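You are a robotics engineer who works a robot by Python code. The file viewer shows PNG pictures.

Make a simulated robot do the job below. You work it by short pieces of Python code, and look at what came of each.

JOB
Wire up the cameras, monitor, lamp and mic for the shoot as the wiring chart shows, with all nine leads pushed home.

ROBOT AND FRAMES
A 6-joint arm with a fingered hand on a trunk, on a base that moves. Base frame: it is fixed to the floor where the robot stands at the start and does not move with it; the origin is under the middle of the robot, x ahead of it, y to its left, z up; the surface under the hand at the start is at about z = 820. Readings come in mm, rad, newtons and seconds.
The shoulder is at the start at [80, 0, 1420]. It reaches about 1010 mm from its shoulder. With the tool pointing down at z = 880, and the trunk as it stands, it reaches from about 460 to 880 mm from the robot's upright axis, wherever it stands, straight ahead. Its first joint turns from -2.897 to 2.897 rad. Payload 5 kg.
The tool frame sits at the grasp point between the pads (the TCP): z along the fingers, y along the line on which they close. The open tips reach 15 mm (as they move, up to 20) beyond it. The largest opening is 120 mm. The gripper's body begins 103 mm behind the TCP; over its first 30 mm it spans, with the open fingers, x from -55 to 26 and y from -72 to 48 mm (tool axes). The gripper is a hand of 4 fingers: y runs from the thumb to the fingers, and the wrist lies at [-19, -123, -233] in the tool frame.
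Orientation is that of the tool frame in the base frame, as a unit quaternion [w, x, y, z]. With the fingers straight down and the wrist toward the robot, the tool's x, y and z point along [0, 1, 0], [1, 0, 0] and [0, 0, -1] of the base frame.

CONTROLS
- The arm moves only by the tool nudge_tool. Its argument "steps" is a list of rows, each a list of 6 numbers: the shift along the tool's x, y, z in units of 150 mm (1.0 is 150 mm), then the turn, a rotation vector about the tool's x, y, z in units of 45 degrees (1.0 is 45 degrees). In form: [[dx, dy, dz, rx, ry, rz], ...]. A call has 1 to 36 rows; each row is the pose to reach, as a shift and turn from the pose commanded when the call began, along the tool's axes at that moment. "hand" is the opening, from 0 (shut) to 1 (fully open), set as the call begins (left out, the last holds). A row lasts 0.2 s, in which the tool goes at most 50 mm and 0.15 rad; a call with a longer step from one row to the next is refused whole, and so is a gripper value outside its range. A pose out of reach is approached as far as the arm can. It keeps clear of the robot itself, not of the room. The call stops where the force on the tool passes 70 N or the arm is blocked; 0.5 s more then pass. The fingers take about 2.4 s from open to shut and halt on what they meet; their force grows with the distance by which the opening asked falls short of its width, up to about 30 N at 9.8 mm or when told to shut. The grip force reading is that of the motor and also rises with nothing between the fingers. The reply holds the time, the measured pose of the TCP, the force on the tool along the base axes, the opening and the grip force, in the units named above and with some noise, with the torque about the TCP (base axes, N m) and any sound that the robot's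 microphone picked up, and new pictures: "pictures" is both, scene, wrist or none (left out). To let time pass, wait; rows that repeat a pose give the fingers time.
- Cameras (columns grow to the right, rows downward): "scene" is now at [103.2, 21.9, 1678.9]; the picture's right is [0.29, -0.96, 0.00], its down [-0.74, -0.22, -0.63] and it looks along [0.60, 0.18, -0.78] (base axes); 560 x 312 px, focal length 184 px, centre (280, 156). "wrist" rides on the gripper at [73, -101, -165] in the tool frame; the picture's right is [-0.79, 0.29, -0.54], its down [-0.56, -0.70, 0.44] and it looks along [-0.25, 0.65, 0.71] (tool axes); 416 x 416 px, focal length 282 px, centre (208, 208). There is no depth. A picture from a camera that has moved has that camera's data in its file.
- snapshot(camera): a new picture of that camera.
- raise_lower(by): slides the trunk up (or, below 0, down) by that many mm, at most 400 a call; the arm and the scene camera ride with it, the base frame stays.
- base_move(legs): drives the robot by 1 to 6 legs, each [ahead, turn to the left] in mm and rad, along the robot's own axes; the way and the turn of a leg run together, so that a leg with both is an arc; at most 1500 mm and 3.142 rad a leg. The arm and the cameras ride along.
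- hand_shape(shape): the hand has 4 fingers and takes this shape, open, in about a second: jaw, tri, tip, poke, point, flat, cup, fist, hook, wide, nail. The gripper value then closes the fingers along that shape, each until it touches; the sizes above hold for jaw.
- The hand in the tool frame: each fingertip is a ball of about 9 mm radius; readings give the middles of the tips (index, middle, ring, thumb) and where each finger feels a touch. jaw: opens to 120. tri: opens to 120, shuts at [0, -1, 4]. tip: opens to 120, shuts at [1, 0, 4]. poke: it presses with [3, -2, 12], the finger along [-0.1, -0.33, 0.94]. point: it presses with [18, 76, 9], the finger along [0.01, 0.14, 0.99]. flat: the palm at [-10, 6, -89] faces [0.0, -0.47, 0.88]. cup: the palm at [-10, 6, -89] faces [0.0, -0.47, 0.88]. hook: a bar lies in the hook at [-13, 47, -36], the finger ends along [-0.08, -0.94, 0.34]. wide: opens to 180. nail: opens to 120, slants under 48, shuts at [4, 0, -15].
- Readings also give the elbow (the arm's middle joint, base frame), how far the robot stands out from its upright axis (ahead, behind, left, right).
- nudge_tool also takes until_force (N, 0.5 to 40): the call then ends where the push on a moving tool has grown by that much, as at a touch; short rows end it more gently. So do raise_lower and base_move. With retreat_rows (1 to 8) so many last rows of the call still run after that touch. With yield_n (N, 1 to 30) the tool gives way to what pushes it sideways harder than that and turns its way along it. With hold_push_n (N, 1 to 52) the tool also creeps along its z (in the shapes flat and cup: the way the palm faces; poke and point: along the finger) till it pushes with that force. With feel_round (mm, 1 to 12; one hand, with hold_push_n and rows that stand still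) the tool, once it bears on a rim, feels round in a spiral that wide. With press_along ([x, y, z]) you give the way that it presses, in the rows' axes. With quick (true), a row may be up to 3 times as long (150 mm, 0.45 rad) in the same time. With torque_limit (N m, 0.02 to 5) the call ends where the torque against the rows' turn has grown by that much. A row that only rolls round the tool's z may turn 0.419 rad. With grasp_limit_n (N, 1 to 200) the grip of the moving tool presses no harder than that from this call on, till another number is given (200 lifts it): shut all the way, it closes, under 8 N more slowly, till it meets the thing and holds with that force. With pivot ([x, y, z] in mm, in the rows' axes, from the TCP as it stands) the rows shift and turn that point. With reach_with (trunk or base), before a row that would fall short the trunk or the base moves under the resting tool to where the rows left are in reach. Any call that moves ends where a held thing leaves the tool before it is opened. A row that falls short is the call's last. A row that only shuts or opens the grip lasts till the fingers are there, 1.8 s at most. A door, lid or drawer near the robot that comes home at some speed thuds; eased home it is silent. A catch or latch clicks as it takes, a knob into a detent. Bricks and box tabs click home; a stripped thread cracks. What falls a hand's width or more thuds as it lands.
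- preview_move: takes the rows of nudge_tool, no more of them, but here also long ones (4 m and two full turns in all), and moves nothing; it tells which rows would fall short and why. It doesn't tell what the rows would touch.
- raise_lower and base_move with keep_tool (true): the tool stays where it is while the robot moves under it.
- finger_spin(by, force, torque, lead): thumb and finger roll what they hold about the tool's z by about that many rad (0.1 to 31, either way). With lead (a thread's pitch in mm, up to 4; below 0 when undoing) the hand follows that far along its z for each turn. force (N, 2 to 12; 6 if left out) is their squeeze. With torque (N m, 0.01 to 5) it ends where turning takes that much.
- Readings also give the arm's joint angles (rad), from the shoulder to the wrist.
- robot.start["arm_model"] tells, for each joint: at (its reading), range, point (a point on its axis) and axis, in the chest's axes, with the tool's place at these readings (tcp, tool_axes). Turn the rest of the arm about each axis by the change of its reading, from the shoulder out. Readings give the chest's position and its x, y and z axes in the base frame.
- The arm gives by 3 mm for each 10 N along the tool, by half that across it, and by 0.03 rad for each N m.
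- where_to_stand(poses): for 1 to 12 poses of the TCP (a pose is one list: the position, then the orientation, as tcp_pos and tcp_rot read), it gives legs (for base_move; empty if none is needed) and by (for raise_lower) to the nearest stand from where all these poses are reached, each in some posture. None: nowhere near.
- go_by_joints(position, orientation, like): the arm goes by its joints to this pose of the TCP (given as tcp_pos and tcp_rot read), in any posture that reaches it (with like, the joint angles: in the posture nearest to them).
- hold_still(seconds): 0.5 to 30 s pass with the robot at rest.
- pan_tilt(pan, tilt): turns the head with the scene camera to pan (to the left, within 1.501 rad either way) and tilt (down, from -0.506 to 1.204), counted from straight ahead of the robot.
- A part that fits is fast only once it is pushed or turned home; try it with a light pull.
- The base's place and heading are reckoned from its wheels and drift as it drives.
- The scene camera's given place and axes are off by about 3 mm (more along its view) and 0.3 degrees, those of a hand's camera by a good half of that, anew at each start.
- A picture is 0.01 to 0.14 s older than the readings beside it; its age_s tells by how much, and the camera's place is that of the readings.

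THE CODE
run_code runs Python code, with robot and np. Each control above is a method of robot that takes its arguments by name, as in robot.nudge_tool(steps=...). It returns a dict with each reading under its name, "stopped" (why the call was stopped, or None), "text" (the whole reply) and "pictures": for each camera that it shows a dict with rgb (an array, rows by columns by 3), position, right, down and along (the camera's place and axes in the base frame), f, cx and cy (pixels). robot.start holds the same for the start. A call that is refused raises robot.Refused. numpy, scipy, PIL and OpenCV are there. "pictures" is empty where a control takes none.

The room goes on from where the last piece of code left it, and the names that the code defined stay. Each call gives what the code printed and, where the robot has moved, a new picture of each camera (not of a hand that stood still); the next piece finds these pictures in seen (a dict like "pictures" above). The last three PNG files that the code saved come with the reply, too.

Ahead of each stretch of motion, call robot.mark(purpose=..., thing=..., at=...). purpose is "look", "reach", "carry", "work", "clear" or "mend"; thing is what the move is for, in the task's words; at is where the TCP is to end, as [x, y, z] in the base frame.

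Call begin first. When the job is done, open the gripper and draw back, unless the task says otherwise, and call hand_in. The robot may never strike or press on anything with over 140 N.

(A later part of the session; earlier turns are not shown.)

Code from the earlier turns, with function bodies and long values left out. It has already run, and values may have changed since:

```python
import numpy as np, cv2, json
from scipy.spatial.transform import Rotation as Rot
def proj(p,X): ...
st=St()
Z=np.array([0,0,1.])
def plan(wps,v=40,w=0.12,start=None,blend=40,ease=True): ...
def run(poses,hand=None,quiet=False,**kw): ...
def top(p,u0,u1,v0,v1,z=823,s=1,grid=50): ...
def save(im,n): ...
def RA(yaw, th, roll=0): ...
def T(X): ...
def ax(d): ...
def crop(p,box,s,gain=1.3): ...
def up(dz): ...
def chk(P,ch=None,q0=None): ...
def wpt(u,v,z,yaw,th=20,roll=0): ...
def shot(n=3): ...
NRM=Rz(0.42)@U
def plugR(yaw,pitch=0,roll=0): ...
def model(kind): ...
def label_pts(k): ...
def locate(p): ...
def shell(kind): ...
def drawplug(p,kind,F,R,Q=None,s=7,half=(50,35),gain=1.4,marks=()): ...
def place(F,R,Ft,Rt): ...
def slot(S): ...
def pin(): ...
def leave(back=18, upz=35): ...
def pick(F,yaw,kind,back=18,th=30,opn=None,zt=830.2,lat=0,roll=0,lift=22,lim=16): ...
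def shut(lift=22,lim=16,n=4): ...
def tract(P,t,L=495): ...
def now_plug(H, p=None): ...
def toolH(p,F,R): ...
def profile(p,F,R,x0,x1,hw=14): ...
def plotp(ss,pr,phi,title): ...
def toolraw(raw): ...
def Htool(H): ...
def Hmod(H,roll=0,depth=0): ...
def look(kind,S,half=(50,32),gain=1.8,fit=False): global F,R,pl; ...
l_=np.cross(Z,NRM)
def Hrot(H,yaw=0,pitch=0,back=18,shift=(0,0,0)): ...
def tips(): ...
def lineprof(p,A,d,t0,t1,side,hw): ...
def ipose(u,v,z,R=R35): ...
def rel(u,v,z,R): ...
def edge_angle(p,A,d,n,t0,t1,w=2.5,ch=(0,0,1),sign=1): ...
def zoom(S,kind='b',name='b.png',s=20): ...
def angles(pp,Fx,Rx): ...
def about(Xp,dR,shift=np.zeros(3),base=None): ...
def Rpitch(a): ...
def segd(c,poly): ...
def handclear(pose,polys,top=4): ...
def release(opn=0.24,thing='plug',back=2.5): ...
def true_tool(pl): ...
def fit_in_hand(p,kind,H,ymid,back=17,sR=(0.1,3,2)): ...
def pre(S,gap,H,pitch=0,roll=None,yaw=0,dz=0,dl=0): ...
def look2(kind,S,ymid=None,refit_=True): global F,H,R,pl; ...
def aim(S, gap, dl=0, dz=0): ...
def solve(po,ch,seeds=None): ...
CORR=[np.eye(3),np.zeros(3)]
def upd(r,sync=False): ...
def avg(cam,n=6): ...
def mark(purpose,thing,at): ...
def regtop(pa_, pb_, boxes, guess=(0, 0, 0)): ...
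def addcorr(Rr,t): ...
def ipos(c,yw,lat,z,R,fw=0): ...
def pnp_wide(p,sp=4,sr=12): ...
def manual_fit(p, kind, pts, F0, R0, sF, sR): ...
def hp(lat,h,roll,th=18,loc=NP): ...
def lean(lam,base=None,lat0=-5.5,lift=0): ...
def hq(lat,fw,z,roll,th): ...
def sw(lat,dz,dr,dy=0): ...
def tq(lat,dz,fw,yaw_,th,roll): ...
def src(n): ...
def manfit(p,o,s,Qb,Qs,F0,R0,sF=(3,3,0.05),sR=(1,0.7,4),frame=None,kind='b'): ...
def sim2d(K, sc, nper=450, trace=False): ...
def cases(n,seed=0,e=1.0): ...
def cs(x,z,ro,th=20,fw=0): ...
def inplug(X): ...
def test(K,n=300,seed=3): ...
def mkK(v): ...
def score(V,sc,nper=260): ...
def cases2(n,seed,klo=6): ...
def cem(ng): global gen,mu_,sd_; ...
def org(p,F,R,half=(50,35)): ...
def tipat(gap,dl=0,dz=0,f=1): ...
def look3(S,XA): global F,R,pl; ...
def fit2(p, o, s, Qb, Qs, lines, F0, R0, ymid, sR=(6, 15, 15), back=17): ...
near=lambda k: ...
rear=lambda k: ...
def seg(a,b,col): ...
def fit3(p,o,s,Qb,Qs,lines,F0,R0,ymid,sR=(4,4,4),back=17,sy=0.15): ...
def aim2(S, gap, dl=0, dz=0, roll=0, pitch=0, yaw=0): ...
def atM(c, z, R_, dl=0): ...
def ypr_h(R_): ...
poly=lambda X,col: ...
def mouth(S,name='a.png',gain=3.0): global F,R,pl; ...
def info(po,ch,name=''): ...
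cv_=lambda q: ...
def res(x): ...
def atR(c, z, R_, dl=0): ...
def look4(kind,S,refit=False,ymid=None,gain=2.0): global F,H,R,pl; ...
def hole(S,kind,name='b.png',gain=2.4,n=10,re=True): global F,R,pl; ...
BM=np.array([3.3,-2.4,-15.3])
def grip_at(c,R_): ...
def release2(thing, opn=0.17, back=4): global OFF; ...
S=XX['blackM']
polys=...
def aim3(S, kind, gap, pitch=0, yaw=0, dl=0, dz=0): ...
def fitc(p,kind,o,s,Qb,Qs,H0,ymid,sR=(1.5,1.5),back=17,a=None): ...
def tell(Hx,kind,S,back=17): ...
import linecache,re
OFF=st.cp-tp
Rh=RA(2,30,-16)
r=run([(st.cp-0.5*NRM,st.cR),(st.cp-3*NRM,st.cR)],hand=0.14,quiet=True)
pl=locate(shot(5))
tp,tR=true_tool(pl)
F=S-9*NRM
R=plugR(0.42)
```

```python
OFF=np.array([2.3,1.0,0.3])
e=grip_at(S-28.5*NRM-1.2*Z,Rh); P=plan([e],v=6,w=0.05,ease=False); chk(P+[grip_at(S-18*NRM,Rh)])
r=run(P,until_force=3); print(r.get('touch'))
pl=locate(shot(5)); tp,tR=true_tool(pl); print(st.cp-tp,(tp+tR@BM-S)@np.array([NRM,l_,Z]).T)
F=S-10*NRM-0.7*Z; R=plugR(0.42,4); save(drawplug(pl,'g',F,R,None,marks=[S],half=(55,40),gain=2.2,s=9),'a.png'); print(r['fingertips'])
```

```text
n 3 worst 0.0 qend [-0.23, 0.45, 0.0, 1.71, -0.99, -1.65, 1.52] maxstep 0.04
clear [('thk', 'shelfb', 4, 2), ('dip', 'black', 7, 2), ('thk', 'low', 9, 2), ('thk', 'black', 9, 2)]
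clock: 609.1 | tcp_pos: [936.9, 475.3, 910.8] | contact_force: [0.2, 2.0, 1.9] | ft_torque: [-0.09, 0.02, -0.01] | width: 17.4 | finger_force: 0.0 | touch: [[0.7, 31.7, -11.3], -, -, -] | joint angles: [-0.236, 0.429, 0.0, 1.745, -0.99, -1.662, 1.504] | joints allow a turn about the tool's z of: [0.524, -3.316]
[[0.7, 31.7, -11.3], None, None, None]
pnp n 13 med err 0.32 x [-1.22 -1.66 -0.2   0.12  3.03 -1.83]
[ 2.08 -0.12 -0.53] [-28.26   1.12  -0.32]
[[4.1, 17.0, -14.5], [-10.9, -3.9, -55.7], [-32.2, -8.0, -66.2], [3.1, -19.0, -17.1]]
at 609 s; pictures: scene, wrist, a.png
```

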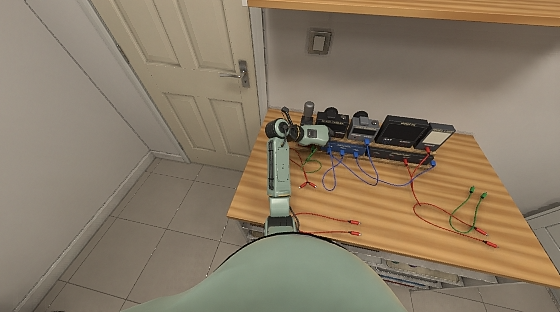

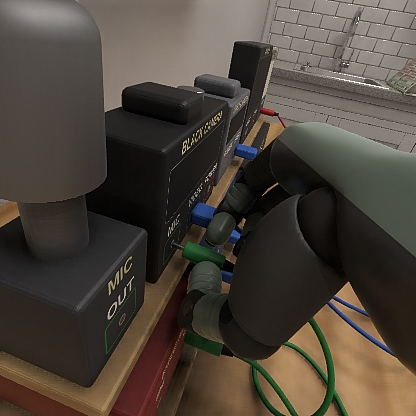

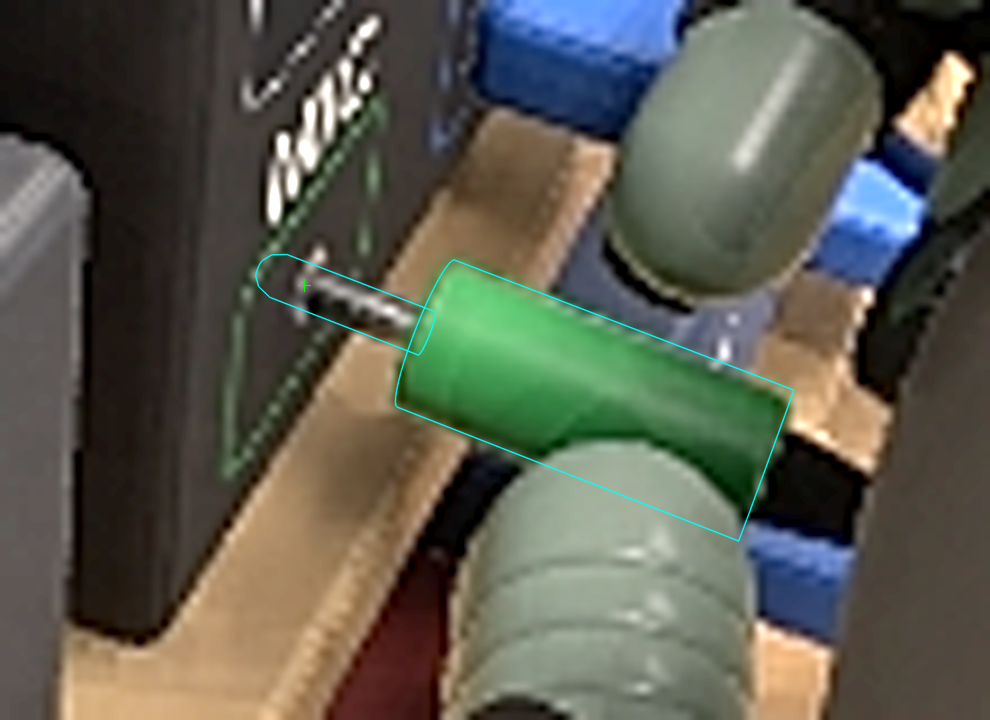

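```python
b0=st.cp-0.7*l_-0.6*Z
mark('work','push the green plug into BLACK CAMERA MIC',b0+10*NRM)
r=run([(b0,st.cR)]*2,hand=0,grasp_limit_n=8); print(r['fingertips'])
b0=st.cp.copy()
r=run([(b0+0.3*Z,st.cR),(b0+0.7*Z,st.cR),(b0+1.0*Z,st.cR),(b0+1.2*Z,st.cR)],hand=0,grasp_limit_n=200,hold_push_n=8,press_along=ax(NRM)); print(r['fingertips'])
pl=locate(shot(5)); tp,tR=true_tool(pl); print(st.cp-tp,(tp+tR@BM-S)@np.array([NRM,l_,Z]).T)
F=S-7*NRM; R=plugR(0.42,0); save(drawplug(pl,'g',F,R,None,marks=[S],half=(55,40),gain=2.2,s=9),'a.png')
```

```text
clock: 610.4 | tcp_pos: [937.4, 474.3, 909.5] | contact_force: [-1.8, -0.3, 2.6] | ft_torque: [-0.07, -0.01, -0.05] | width: 6.7 | finger_force: 8.6 | touch: [[5.0, 3.2, -14.1], -, -, [1.7, -7.6, -14.6]] | joint angles: [-0.234, 0.428, 0.0, 1.745, -0.99, -1.662, 1.506] | joints allow a turn about the tool's z of: [0.524, -3.316]
[[6.9, 9.9, -14.5], [-10.9, -5.8, -59.4], [-33.4, -7.3, -68.6], [2.6, -16.0, -17.4]]
clock: 611.5 | tcp_pos: [937.9, 473.5, 912.1] | contact_force: [-5.6, -1.3, 1.1] | ft_torque: [-0.04, -0.03, -0.04] | width: 3.5 | finger_force: 29.7 | touch: [[5.1, 3.9, -12.4], -, -, [1.9, -8.8, -14.2]] | joint angles: [-0.234, 0.433, 0.0, 1.738, -0.99, -1.662, 1.508] | joints allow a turn about the tool's z of: [0.524, -3.316]
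[[6.2, 8.2, -14.6], [-11.3, -3.2, -69.6], [-32.5, -6.5, -77.8], [2.6, -13.5, -16.7]]
pnp n 13 med err 0.23 x [-0.34 -0.19 -0.07  1.59  1.13 -0.33]
[2.9  0.6  1.58] [-27.47  -0.63  -0.01]
at 612 s; pictures: scene, wrist, a.png
```

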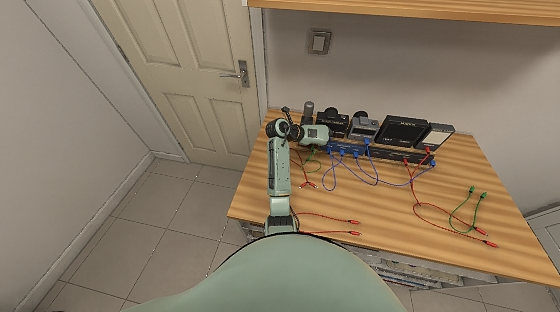

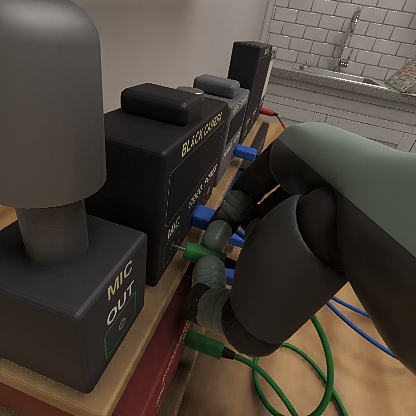

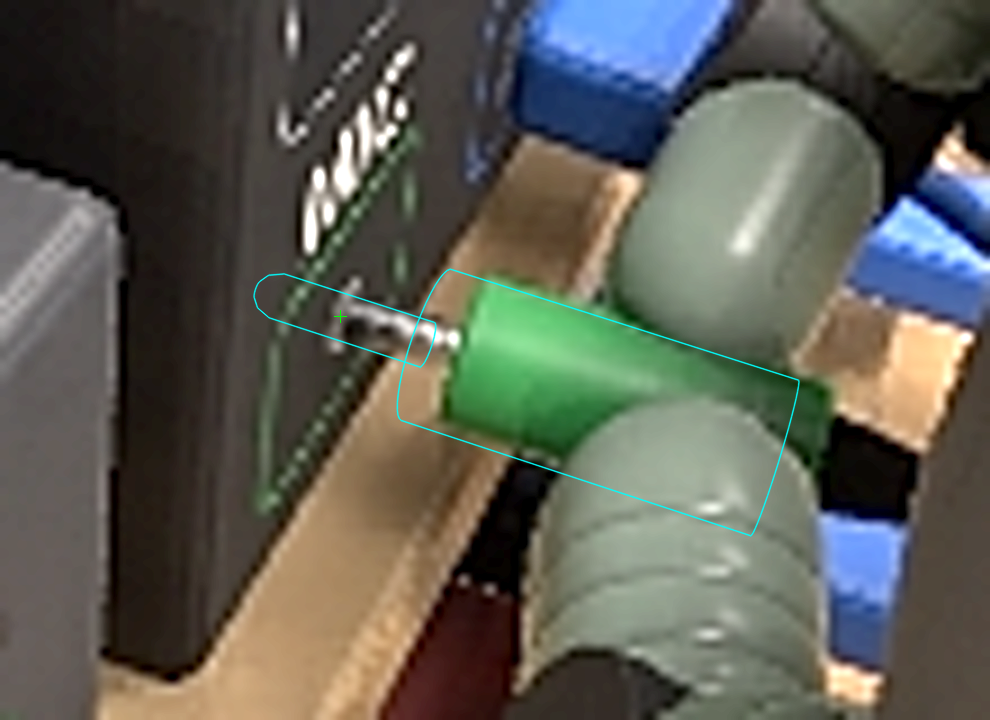

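```python
def fN(r=None):
    f=CORR[0]@np.array((r or st.r)['contact_force']); return (f@np.array([NRM,l_,Z]).T).round(1)
print(fN())
b0=st.cp+0.3*l_
r=run([(b0,st.cR)]*12,hand=0,grasp_limit_n=200,hold_push_n=22,press_along=ax(NRM)); print(r['fingertips'],fN())
pl=locate(shot(5)); tp,tR=true_tool(pl); print(st.cp-tp,(tp+tR@BM-S)@np.array([NRM,l_,Z]).T)
F=S-0*NRM; R=plugR(0.42,0); save(drawplug(pl,'g',F,R,None,marks=[S],half=(55,40),gain=2.2,s=9),'a.png')
```

```text
[-5.4 -1.9  1.1]
clock: 614.1 | tcp_pos: [943.4, 473.5, 912.0] | contact_force: [-21.2, 3.0, 2.3] | mean force: [-17.11, 1.47, 1.19] | ft_torque: [-0.05, -0.19, -0.01] | width: 3.7 | finger_force: 30.0 | touch: [[5.3, 4.1, -10.8], -, -, [1.3, -7.0, -13.8]] | joint angles: [-0.23, 0.449, 0.0, 1.71, -0.988, -1.653, 1.518] | joints allow a turn about the tool's z of: [0.698, -3.316]
[[4.6, 9.3, -14.7], [-10.9, -3.1, -70.9], [-33.1, -4.9, -78.1], [-0.3, -14.1, -17.9]] [-21.4   0.8   2.3]
pnp n 9 med err 0.25 x [-0.32 -0.59  0.02 -4.72  0.97 -1.74]
[2.73 1.6  0.63] [-21.78  -0.97   0.79]
at 614 s; pictures: scene, wrist, a.png
```

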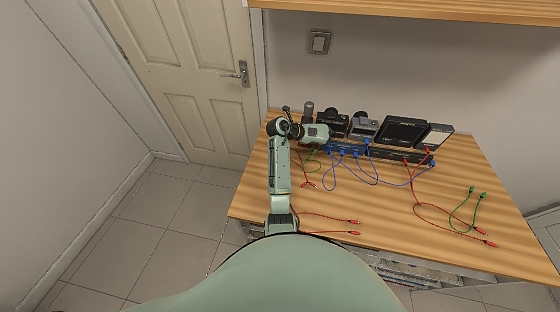

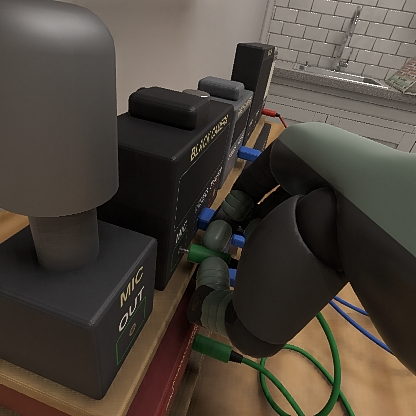

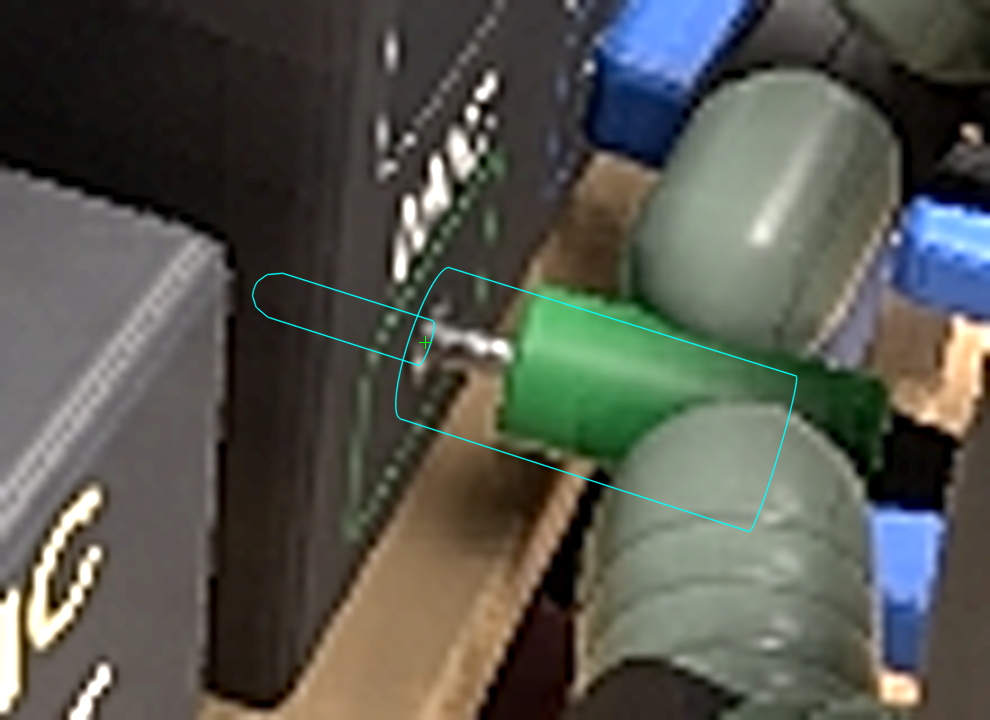

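```python
N3=np.array([NRM,l_,Z])
pl=locate(shot(10)); tp,tR=true_tool(pl)
print('touch',[None if t is None else (N3@(tp+tR@np.array(t)-S)).round(1) for t in r['touch']])
print('tips',[(N3@(tp+tR@np.array(t)-S)).round(1) for t in r['fingertips']])
print('cam',(N3@(pl['position']-S)).round(1))
c_=proj(pl,S); o=np.array([int(c_[0])-8,int(c_[1])-14]); box=(o[0],o[1],o[0]+70,o[1]+42); print(o)
im=crop(pl,box,20,2.4)
poly=lambda im,X,col: cv2.polylines(im,[np.round((X-o)*20*16).astype(np.int32)],True,col,1,cv2.LINE_AA,4)
save(im,'a.png')
F=S-8*NRM; R=plugR(0.42)
for M in (model('g'),shell('g')): poly(im,cv2.convexHull(proj(pl,F+M@R.T).astype(np.float32))[:,0],(0,255,255))
poly(im,proj(pl,np.array([S+2.75*np.cos(a)*l_+2.75*np.sin(a)*Z-0.5*NRM for a in np.linspace(0,6.28,24)])),(0,255,0))
save(im,'b.png')
```

```text
pnp n 9 med err 0.25 x [-0.32 -0.59  0.02 -4.73  0.97 -1.73]
touch [array([-17.7,  -7.9,  -0.2]), None, None, array([-22.9,   2.8,  -2.7])]
tips [array([-20.1, -12.2,   4.1]), array([-62. ,  10.1,  40.2]), array([-84.9,  10.1,  35. ]), array([-26.4,  10.3,  -2. ])]
cam [-40.7 139.  129.6]
[171 236]
at 614 s; pictures: a.png, b.png
```

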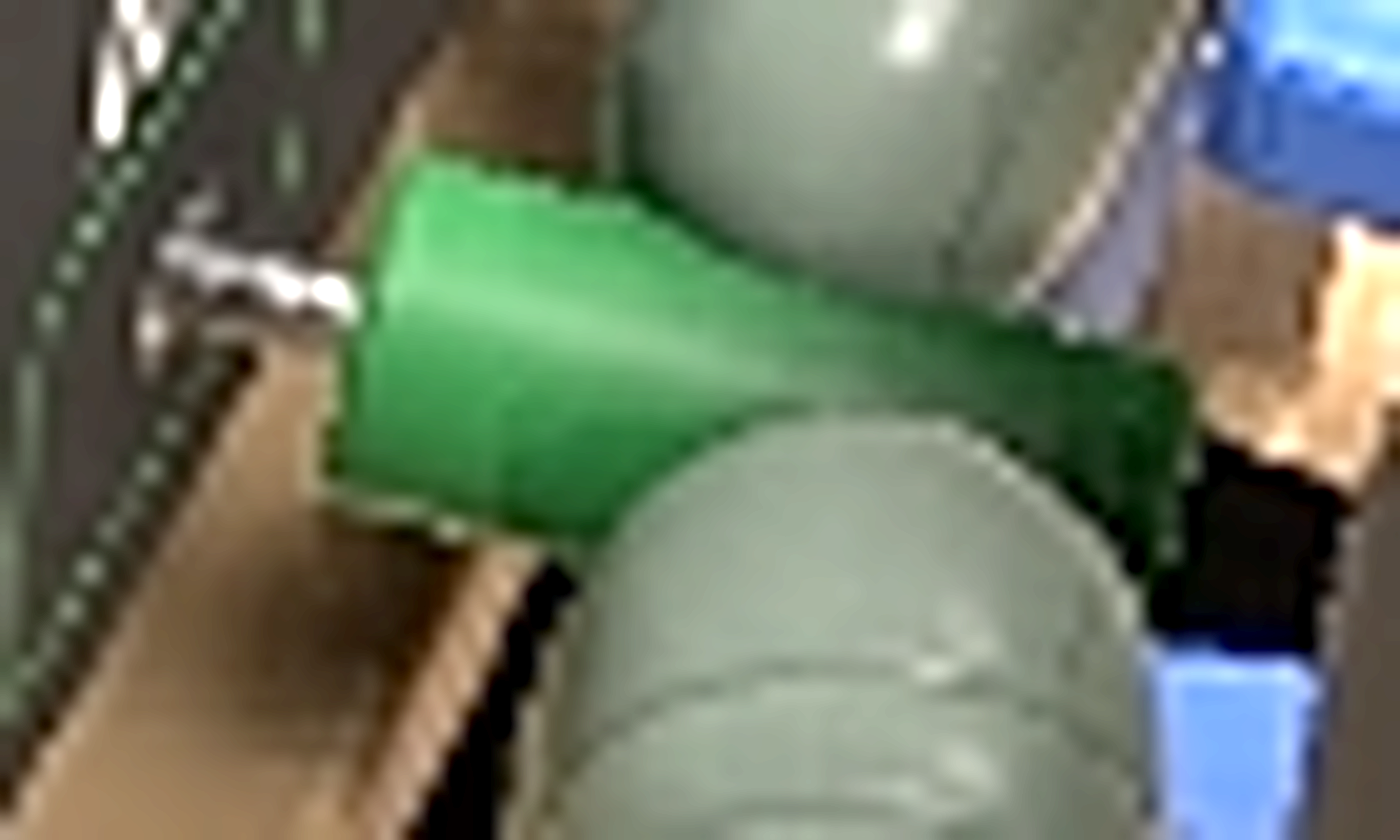

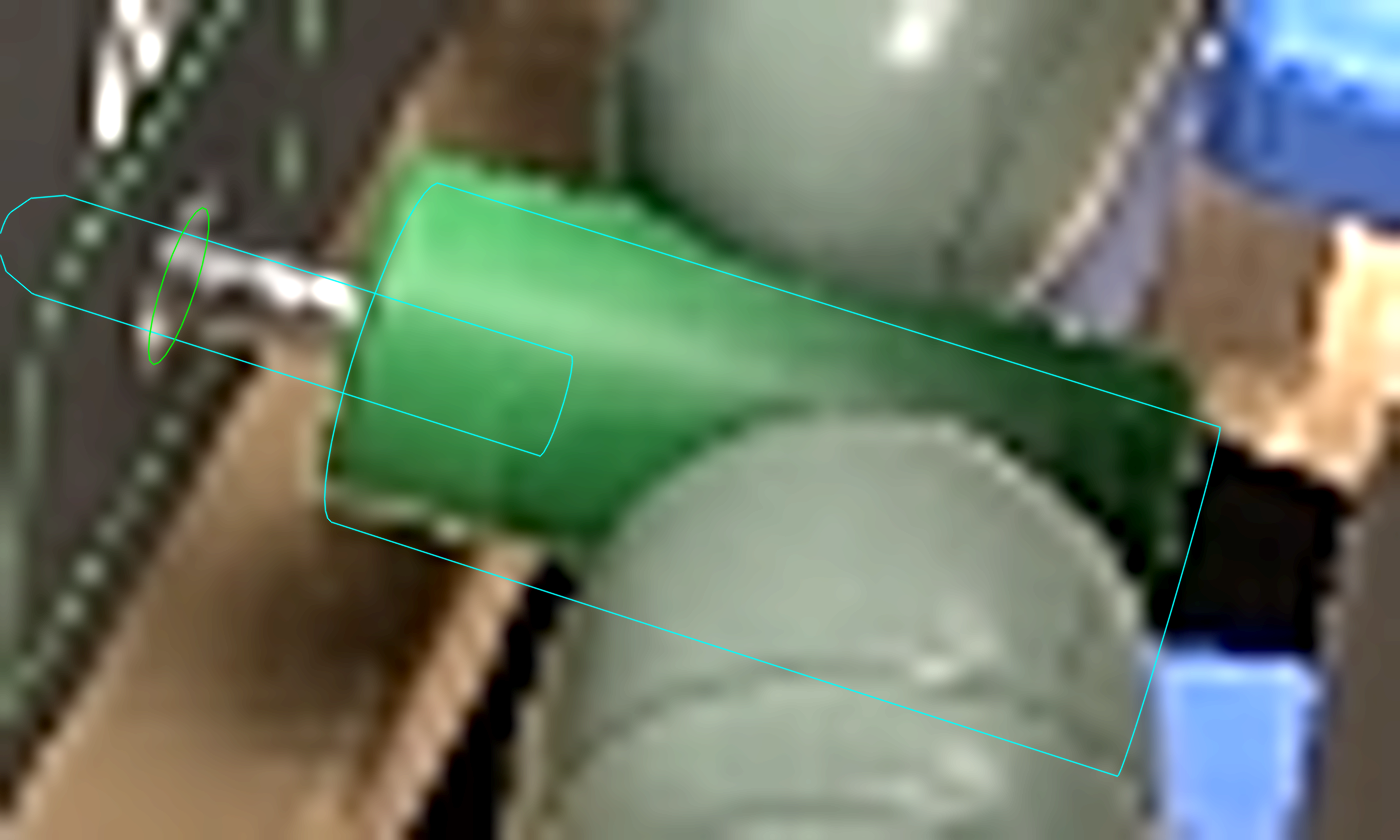

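```python
b0=st.cp.copy()
r=run([(b0+a*l_-0.15*a*Z,st.cR) for a in (0.5,1.0,1.5,1.9,2.2,2.2,2.2,2.2)],hold_push_n=21,press_along=ax(NRM)); print(r['fingertips'],fN())
def jack(S,kind='g',gap=0,n=6):
    global pl
    pl=locate(shot(n)); tp,tR=true_tool(pl); r=st.r
    print('touch',[None if t is None else (N3@(tp+tR@np.array(t)-S)).round(1).tolist() for t in (r.get('touch') or [])],'BM',(N3@(tp+tR@BM-S)).round(1))
    c_=proj(pl,S); o=np.array([int(c_[0])-12,int(c_[1])-18]); box=(o[0],o[1],o[0]+74,o[1]+50); im=crop(pl,box,14,2.4)
    poly=lambda im,X,col: cv2.polylines(im,[np.round((X-o)*14*16).astype(np.int32)],True,col,1,cv2.LINE_AA,4)
    F=S-gap*NRM; R=plugR(0.42); poly(im,cv2.convexHull(proj(pl,F+model(kind)@R.T).astype(np.float32))[:,0],(0,255,255)); save(im,'a.png')
jack(S)
```

```text
clock: 615.9 | tcp_pos: [944.2, 472.9, 911.9] | contact_force: [-19.0, -2.2, 2.3] | mean force: [-20.39, -1.49, 2.55] | ft_torque: [0.04, -0.21, -0.06] | width: 3.8 | finger_force: 29.9 | touch: [[5.9, 3.5, -11.1], -, -, [-0.1, -6.8, -13.8]] | joint angles: [-0.232, 0.45, 0.0, 1.707, -0.99, -1.655, 1.522] | joints allow a turn about the tool's z of: [0.698, -3.316]
[[4.6, 9.3, -14.7], [-10.9, -3.1, -70.9], [-33.1, -4.9, -78.1], [-1.4, -13.3, -17.9]] [-18.7  -4.1   2.3]
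pnp n 9 med err 0.48 x [-0.59 -2.34 -0.58  0.3   3.76 -1.6 ]
touch [[-16.8, -6.3, 0.5], None, None, [-23.6, 3.3, -2.9]] BM [-21.3  -0.1   1.2]
at 616 s; pictures: scene, wrist, a.png
```

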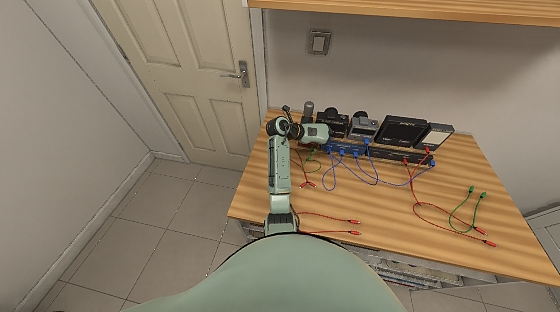

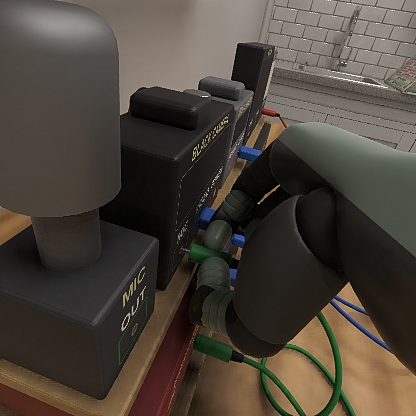

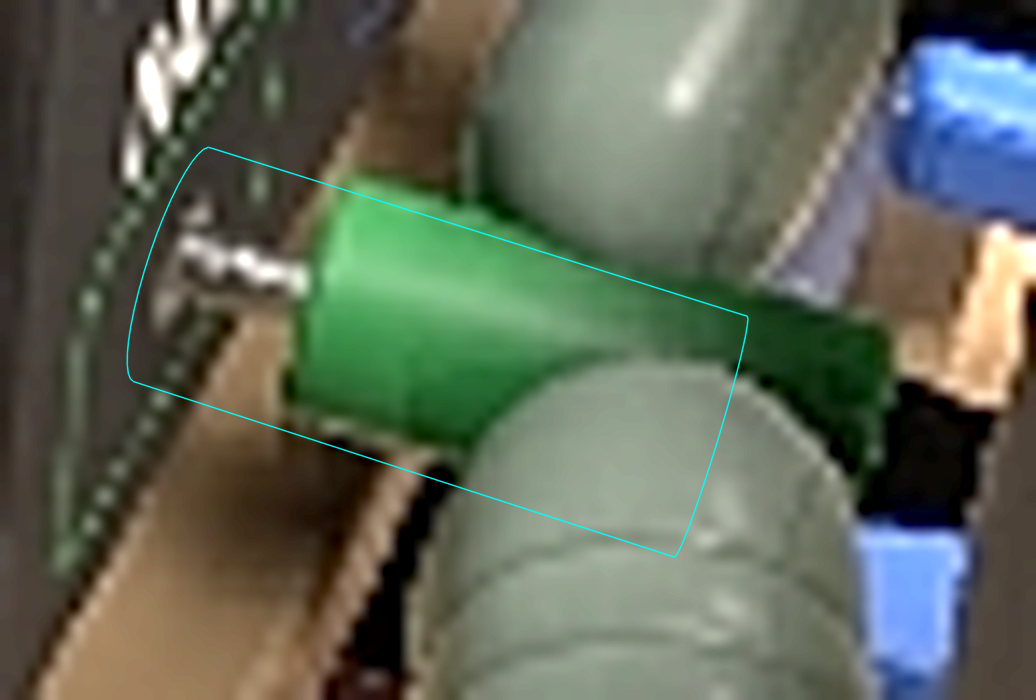

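```python
def wr(S,r=None,tp=None):
    r=r or st.r
    if tp is None: tp=true_tool(pl)[0]
    f=CORR[0]@np.array(r['contact_force']); m=CORR[0]@np.array(r['ft_torque'])*1000
    m=m+np.cross(tp-(S+3*NRM),f); return (N3@f).round(1),(N3@m).round(0)
print(wr(S)); print(N3@(true_tool(pl)[0]-S), N3@(st.p-S))
rr=robot.snapshot(camera='wrist'); print(rr.keys()); print(rr['text'])
```

```text
(array([-18.7,  -4.1,   2.3]), array([ -5.,  74., -97.]))
[-16.46  -6.32 -12.52] [-13.45  -5.96 -12.35]
dict_keys(['stopped', 'text', 'taken', 'pictures'])
taken
at 616 s; pictures: none, as the robot has not moved
```

```python
b0=st.cp.copy()
r=run([(b0+a*(1.9*l_+1.5*Z),st.cR) for a in (0.25,0.5,0.75,1,1,1,1,1)],hold_push_n=21,press_along=ax(NRM)); print(r['fingertips'],fN())
jack(S); print(wr(S))
```

```text
clock: 617.7 | tcp_pos: [944.6, 474.5, 912.4] | contact_force: [-21.0, -3.4, 1.4] | mean force: [-20.91, -4.17, 1.03] | ft_torque: [0.05, -0.25, -0.08] | width: 3.5 | finger_force: 30.0 | touch: [[4.6, 3.6, -11.0], -, -, [0.6, -7.1, -13.5]] | joint angles: [-0.234, 0.454, 0.0, 1.703, -0.99, -1.658, 1.524] | joints allow a turn about the tool's z of: [0.698, -3.316]
[[4.8, 9.8, -13.9], [-10.9, -3.1, -70.9], [-33.1, -4.9, -78.1], [-1.4, -13.3, -17.9]] [-20.5  -5.5   1.4]
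pnp n 9 med err 0.33 x [-0.05 -0.29 -0.07 -2.47  0.53 -0.79]
touch [[-17.2, -6.3, -0.3], None, None, [-22.1, 3.9, -3.0]] BM [-20.6   0.2   1.1]
(array([-20.5,  -5.5,   1.4]), array([  -3.,   43., -100.]))
at 618 s; pictures: scene, wrist, a.png
```

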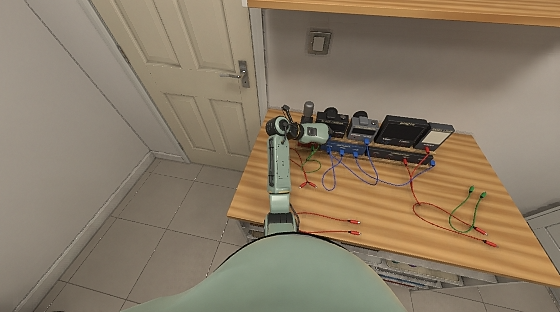

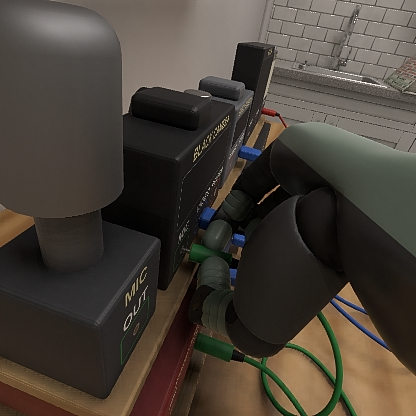

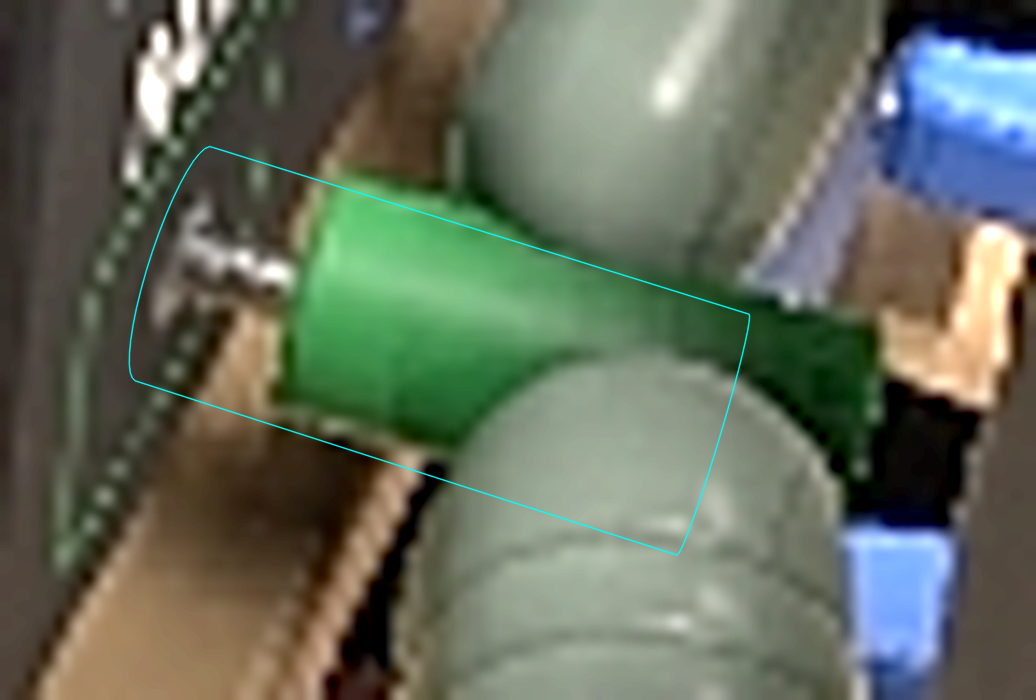

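```python
b0=st.cp.copy()
r=run([(b0+a*(1.2*l_+0.4*Z),st.cR) for a in (0.3,0.6,1,1,1,1,1,1)],hold_push_n=27,press_along=ax(NRM)); print(r['fingertips'],fN())
jack(S); print(wr(S))
```

```text
clock: 619.5 | tcp_pos: [951.4, 474.6, 913.1] | contact_force: [-24.2, -2.6, 1.2] | mean force: [-20.6, -3.15, 0.74] | ft_torque: [0.05, -0.3, -0.12] | width: 3.3 | finger_force: 29.7 | touch: [[6.2, 4.2, -10.2], -, -, [-0.6, -6.8, -14.0]] | joint angles: [-0.234, 0.473, 0.0, 1.676, -0.99, -1.655, 1.531] | joints allow a turn about the tool's z of: [0.698, -3.316] | heard: snap
[[4.8, 9.8, -13.9], [-10.9, -3.1, -70.9], [-33.1, -4.9, -78.1], [-1.4, -13.3, -17.9]] [-23.8  -5.1   1.2]
pnp n 7 med err 0.78 x [-0.5  -1.01 -0.01 -0.24  1.33 -3.11]
touch [[-8.8, -5.4, 1.4], None, None, [-16.8, 5.1, -1.6]] BM [-14.    1.7   2.5]
(array([-23.8,  -5.1,   1.2]), array([  18.,  -11., -167.]))
at 620 s; pictures: scene, wrist, a.png
```

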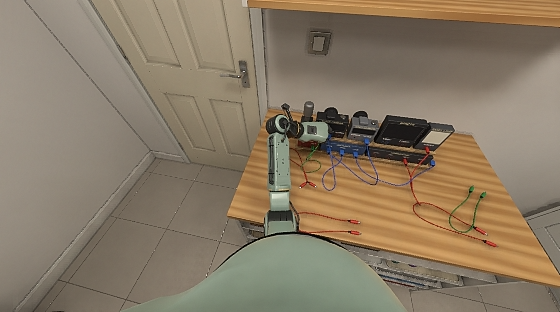

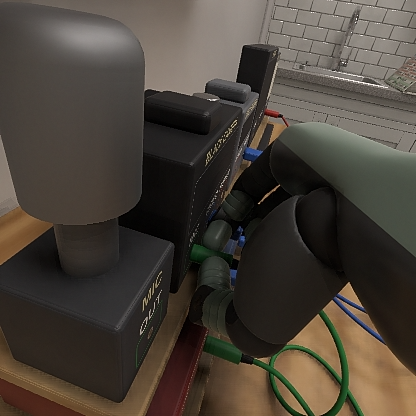

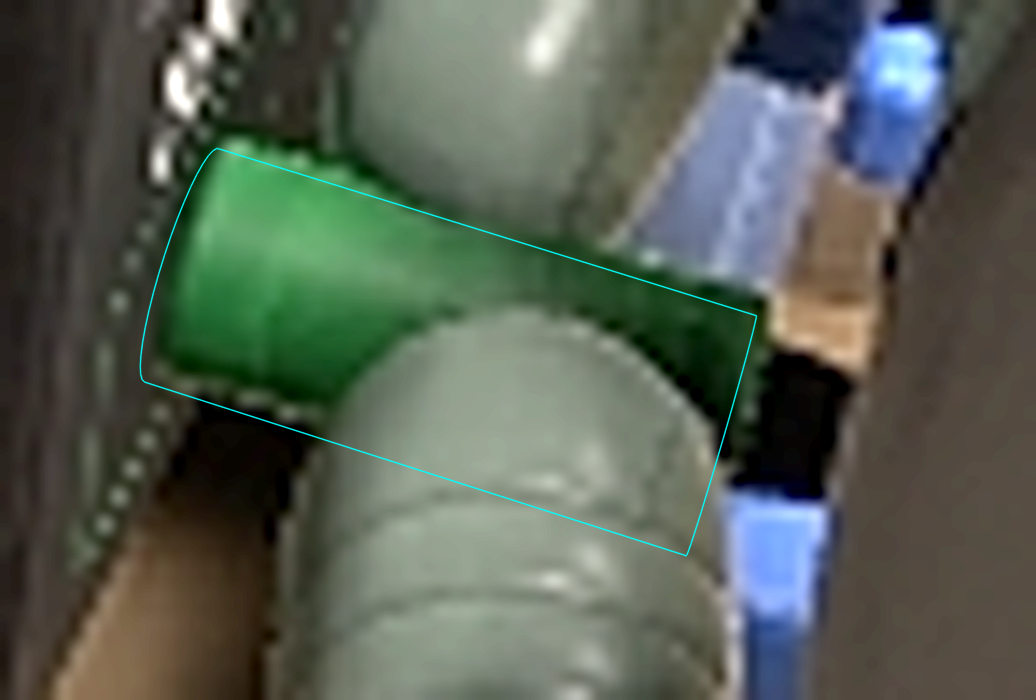

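```python
release2('green plug in BLACK CAMERA MIC',opn=0.14)
SC=avg('scene',8); save(top(SC,480,1000,250,890,s=2.2),'c.png')
print(tips(), st.q)
```

```text
resync [-8.4 -2.8  0.7] force [-1.1, -0.1, 3.1] [[3.5, 5.7, -11.8], None, None, None]
[[901.7, 569.7, 929.7], [858.6, 595.5, 965.3], [835.7, 595.1, 960.2], [892.9, 597.1, 922.4]] [-0.24  0.47  0.    1.68 -0.99 -1.65  1.52]
at 620 s; pictures: scene, wrist, c.png
```

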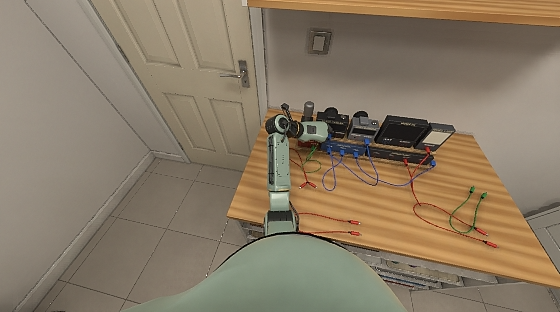

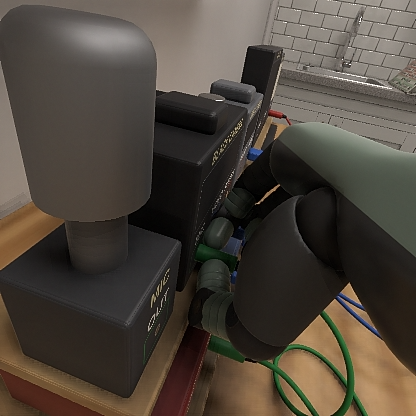

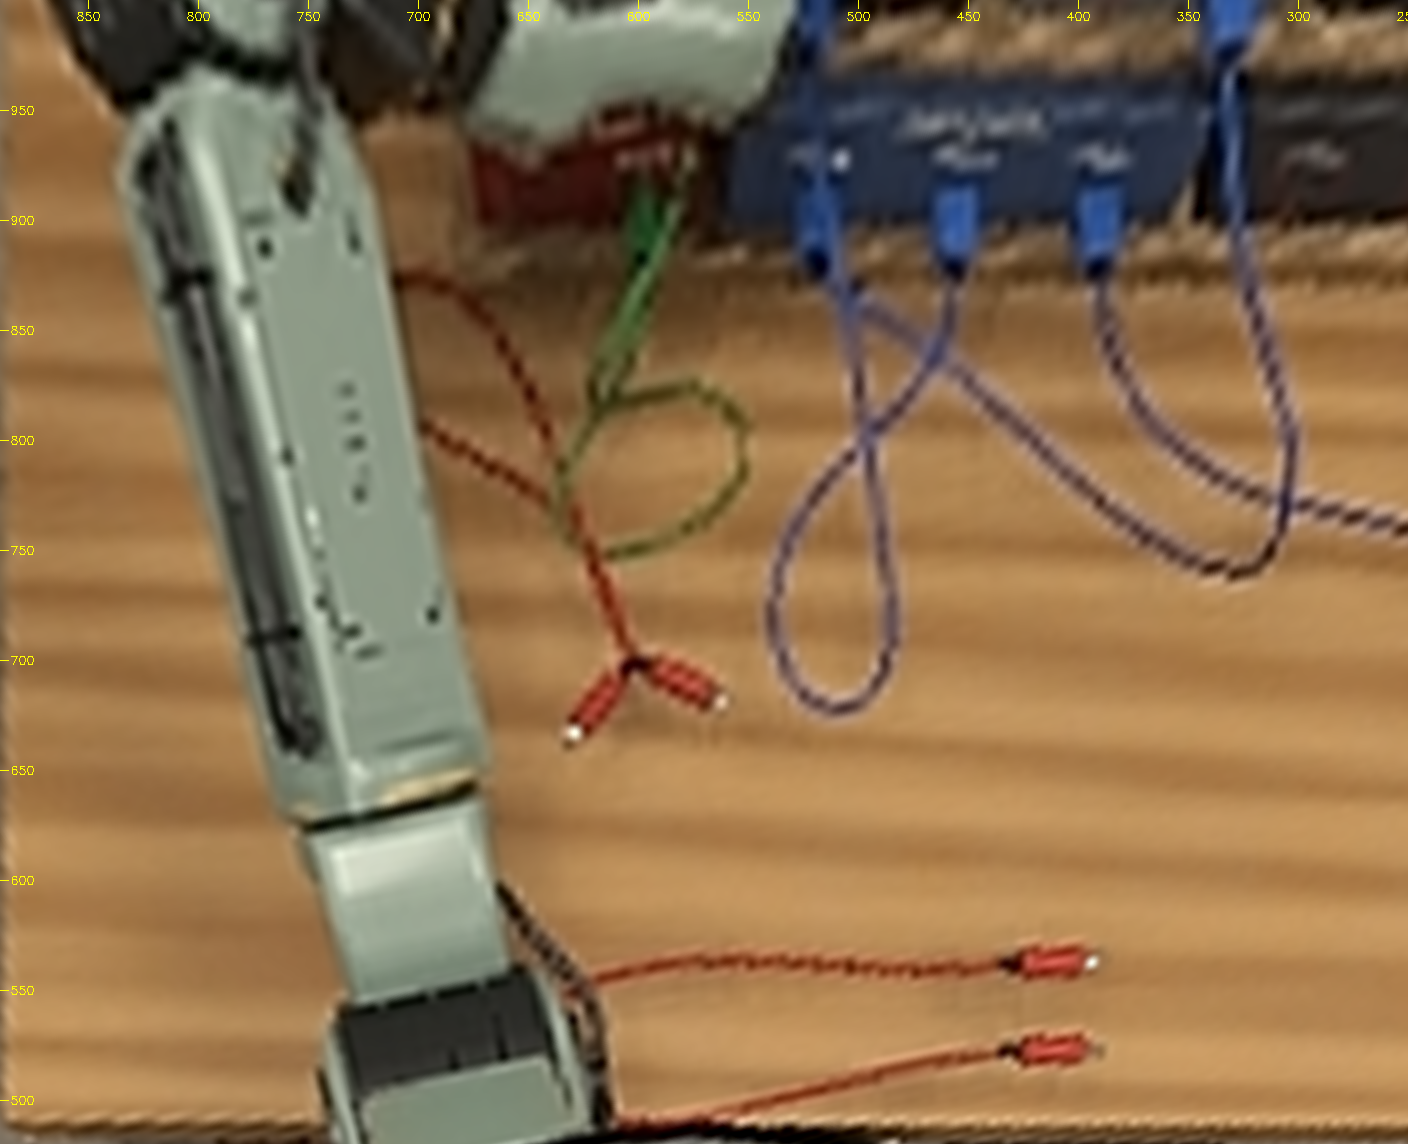

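```python
print('chest',T(st.chest[0]))
for name,po in (('A',wpt(691,581,832,-115,28)),('A20',wpt(691,581,832,-105,22)),('B',wpt(683,616,832,140,28)),('5V',wpt(860,311,858,0,30,10)),('greyP',wpt(884,423,925,0,30,-13)),('9V',wpt(860,248,858,0,30,0)),('blackP',wpt(884,492,925,0,30,13)),('r3',wpt(563,415,832,-90,28)),('r4',wpt(523,415,832,-90,28))):
    for dz in (0,80,160,240,300):
        info(po,up(dz),name+' %d'%dz)
```

```text
chest [ 175.84  620.57 1254.2 ]
A 0 unreachable
A 80 unreachable
A 160 unreachable
A 240 unreachable
A 300 unreachable
A20 0 unreachable
A20 80 unreachable
A20 160 unreachable
A20 240 [-0.05  0.71  0.    0.41 -0.11 -1.84 -2.69] clear [('thk', 'table', 9, 0), ('ring', 'table', 9, 0), ('dip', 'table', 11, 0)]
A20 300 unreachable
B 0 unreachable
B 80 [ 0.38  0.25  0.    1.61  0.83 -1.95 -0.8 ] clear [('ring', 'table', 5, 0), ('ringp', 'table', 8, 0), ('thk', 'table', 9, 0)]
B 160 [ 0.38  0.24  0.    1.4   0.78 -1.79 -0.97] clear [('ring', 'table', 5, 0), ('ringp', 'table', 8, 0), ('thk', 'table', 9, 0)]
B 240 [ 0.38  0.28  0.    1.11  0.76 -1.61 -1.15] clear [('ring', 'table', 5, 0), ('ringp', 'table', 8, 0), ('thk', 'table', 9, 0)]
B 300 [ 0.38  0.37  0.    0.78  0.77 -1.43 -1.31] clear [('ring', 'table', 5, 0), ('ringp', 'table', 8, 0), ('thk', 'table', 9, 0)]
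5V 0 [ 0.43  0.46  0.    1.67 -0.27 -1.51  1.29] clear [('thk', 'low', 15, 0), ('dip', 'low', 17, 0), ('dip', 'board', 17, 0)]
5V 80 [ 0.43  0.39  0.    1.53 -0.27 -1.31  1.34] clear [('thk', 'low', 15, 0), ('dip', 'low', 17, 0), ('dip', 'board', 17, 0)]
5V 160 [ 0.43  0.37  0.    1.33 -0.3  -1.1   1.41] clear [('thk', 'low', 15, 0), ('dip', 'low', 17, 0), ('dip', 'board', 17, 0)]
5V 240 [ 0.43  0.39  0.    1.06 -0.35 -0.86  1.51] clear [('thk', 'low', 15, 0), ('dip', 'low', 17, 0), ('dip', 'board', 17, 0)]
5V 300 [ 0.43  0.47  0.    0.74 -0.45 -0.64  1.65] clear [('thk', 'low', 15, 0), ('dip', 'low', 17, 0), ('dip', 'board', 17, 0)]
greyP 0 [ 0.08  0.43  0.    1.77 -0.79 -1.52  1.36] clear [('thk', 'shelfb', 10, 0), ('thk', 'low', 10, 0), ('thk', 'black', 15, 0)]
greyP 80 [ 0.08  0.35  0.    1.64 -0.81 -1.38  1.51] clear [('thk', 'shelfb', 10, 0), ('thk', 'low', 10, 0), ('thk', 'black', 15, 0)]
greyP 160 [ 0.08  0.31  0.    1.47 -0.85 -1.23  1.68] clear [('thk', 'shelfb', 10, 0), ('thk', 'low', 10, 0), ('thk', 'black', 15, 0)]
greyP 240 [ 0.08  0.31  0.    1.22 -0.94 -1.08  1.88] clear [('thk', 'shelfb', 10, 0), ('thk', 'low', 10, 0), ('thk', 'black', 15, 0)]
greyP 300 [ 0.08  0.36  0.    0.97 -1.04 -0.97  2.09] clear [('thk', 'shelfb', 10, 0), ('thk', 'low', 10, 0), ('thk', 'black', 15, 0)]
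9V 0 [ 0.49  0.47  0.    1.59 -0.37 -1.33  1.22] clear [('thk', 'low', 15, 0), ('dip', 'low', 17, 0), ('thk', 'board', 20, 0)]
9V 80 [ 0.49  0.42  0.    1.43 -0.39 -1.14  1.3 ] clear [('thk', 'low', 15, 0), ('dip', 'low', 17, 0), ('thk', 'board', 20, 0)]
9V 160 [ 0.49  0.41  0.    1.22 -0.45 -0.93  1.41] clear [('thk', 'low', 15, 0), ('dip', 'low', 17, 0), ('thk', 'board', 20, 0)]
9V 240 [ 0.49  0.46  0.    0.9  -0.57 -0.7   1.59] clear [('thk', 'low', 15, 0), ('dip', 'low', 17, 0), ('thk', 'board', 20, 0)]
9V 300 [ 0.49  0.62  0.    0.4  -0.94 -0.45  2.01] clear [('thk', 'low', 15, 0), ('dip', 'low', 17, 0), ('thk', 'board', 20, 0)]
blackP 0 [ 0.1   0.5   0.    1.83 -0.41 -1.82  1.49] clear [('dip', 'shelfb', 12, 0), ('dip', 'low', 14, 0), ('thk', 'black', 14, 0)]
blackP 80 [ 0.1   0.4   0.    1.74 -0.4  -1.63  1.57] clear [('dip', 'shelfb', 12, 0), ('dip', 'low', 14, 0), ('thk', 'black', 14, 0)]
blackP 160 [ 0.1   0.33  0.    1.59 -0.4  -1.44  1.66] clear [('dip', 'shelfb', 12, 0), ('dip', 'low', 14, 0), ('thk', 'black', 14, 0)]
blackP 240 [ 0.1   0.31  0.    1.4  -0.43 -1.24  1.75] clear [('dip', 'shelfb', 12, 0), ('dip', 'low', 14, 0), ('thk', 'black', 14, 0)]
blackP 300 [ 0.1   0.32  0.    1.2  -0.46 -1.07  1.83] clear [('dip', 'shelfb', 12, 0), ('dip', 'low', 14, 0), ('thk', 'black', 14, 0)]
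r3 0 unreachable
r3 80 unreachable
r3 160 unreachable
r3 240 unreachable
r3 300 unreachable
r4 0 unreachable
r4 80 unreachable
r4 160 unreachable
r4 240 [ 0.21  0.07  0.    1.39 -0.58 -2.01  3.  ] clear [('ring', 'table', 5, 0), ('thk', 'table', 9, 0), ('ringp', 'table', 11, 0)]
r4 300 unreachable
at 620 s; pictures: none, as the robot has not moved
```

```python
e=wpt(682,617,862,140,28)
mark('reach','red lead plug for GREY CAMERA POWER',e[0])
W=[(st.cp-3*NRM+9*Z,st.cR),(st.cp-22*NRM+32*Z,st.cR),wpt(815,600,945,22,29,-8)]
P=plan(W,v=26,blend=14); qs=chk(P)
r=run(P,hand=0.18)
r=robot.raise_lower(by=235,keep_tool=True); upd(r); print(r['stopped'],T(st.chest[0]),T(st.p),T(st.cp),st.q)
upd(r,True)
P=plan([wpt(730,610,905,85,28),e],v=40,w=0.14,blend=40); qs=chk(P)
```

```text
n 6 worst 0.0 qend [-0.17, 0.26, 0.0, 2.17, -0.65, -1.69, 1.16] maxstep 0.13
clear [('dip', 'black', 6, 0), ('thk', 'mic', 8, 0), ('thk', 'black', 10, 0), ('thk', 'shelfb', 13, 0)]
clock: 622.0 | tcp_pos: [875.6, 507.3, 929.3] | contact_force: [-0.4, 0.3, -0.1] | ft_torque: [0.02, -0.02, 0.01] | width: 22.4 | finger_force: 0.1 | joint angles: [-0.171, 0.264, 0.0, 2.162, -0.646, -1.684, 1.159] | joints allow a turn about the tool's z of: [0.524, -2.793]
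None [ 175.14  622.4  1489.7 ] [819.38 598.43 927.4 ] [820.17 599.73 929.46] [-0.17  0.04  0.    1.71 -0.71 -1.15  1.59]
n 16 worst 0.0 qend [0.38, 0.25, 0.0, 1.25, 0.77, -1.69, -1.07] maxstep 0.27
clear [('ring', 'table', 35, 15), ('ringp', 'table', 38, 15), ('thk', 'table', 39, 15), ('dip', 'table', 41, 15)]
at 626 s; pictures: scene, wrist
```

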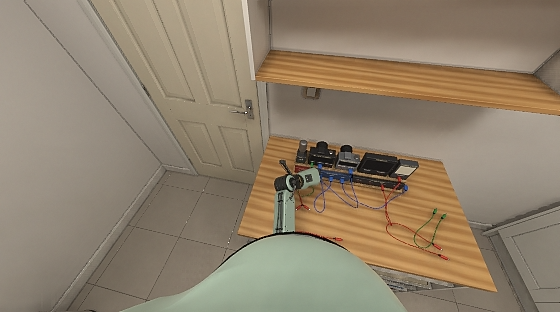

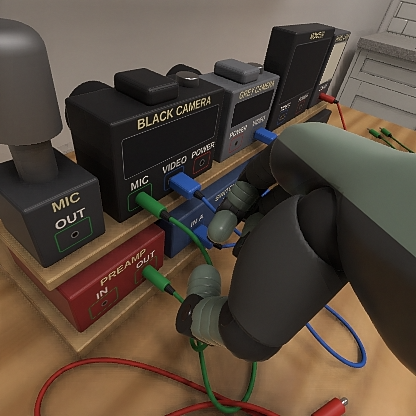

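```python
r=run(P)
pw=shot(6); save(crop(pw,(0,0,416,416),2.4,1.4),'a.png'); save(top(pw,640,900,520,760,z=824,s=4,grid=20),'b.png')
```

```text
clock: 629.4 | tcp_pos: [738.2, 543.2, 847.0] | contact_force: [0.6, 0.2, -1.1] | ft_torque: [0.05, 0.0, 0.0] | width: 22.4 | finger_force: 0.1 | joint angles: [0.379, 0.257, 0.0, 1.25, 0.764, -1.691, -1.063] | joints allow a turn about the tool's z of: [2.443, -0.873]
at 629 s; pictures: scene, wrist, a.png, b.png
```

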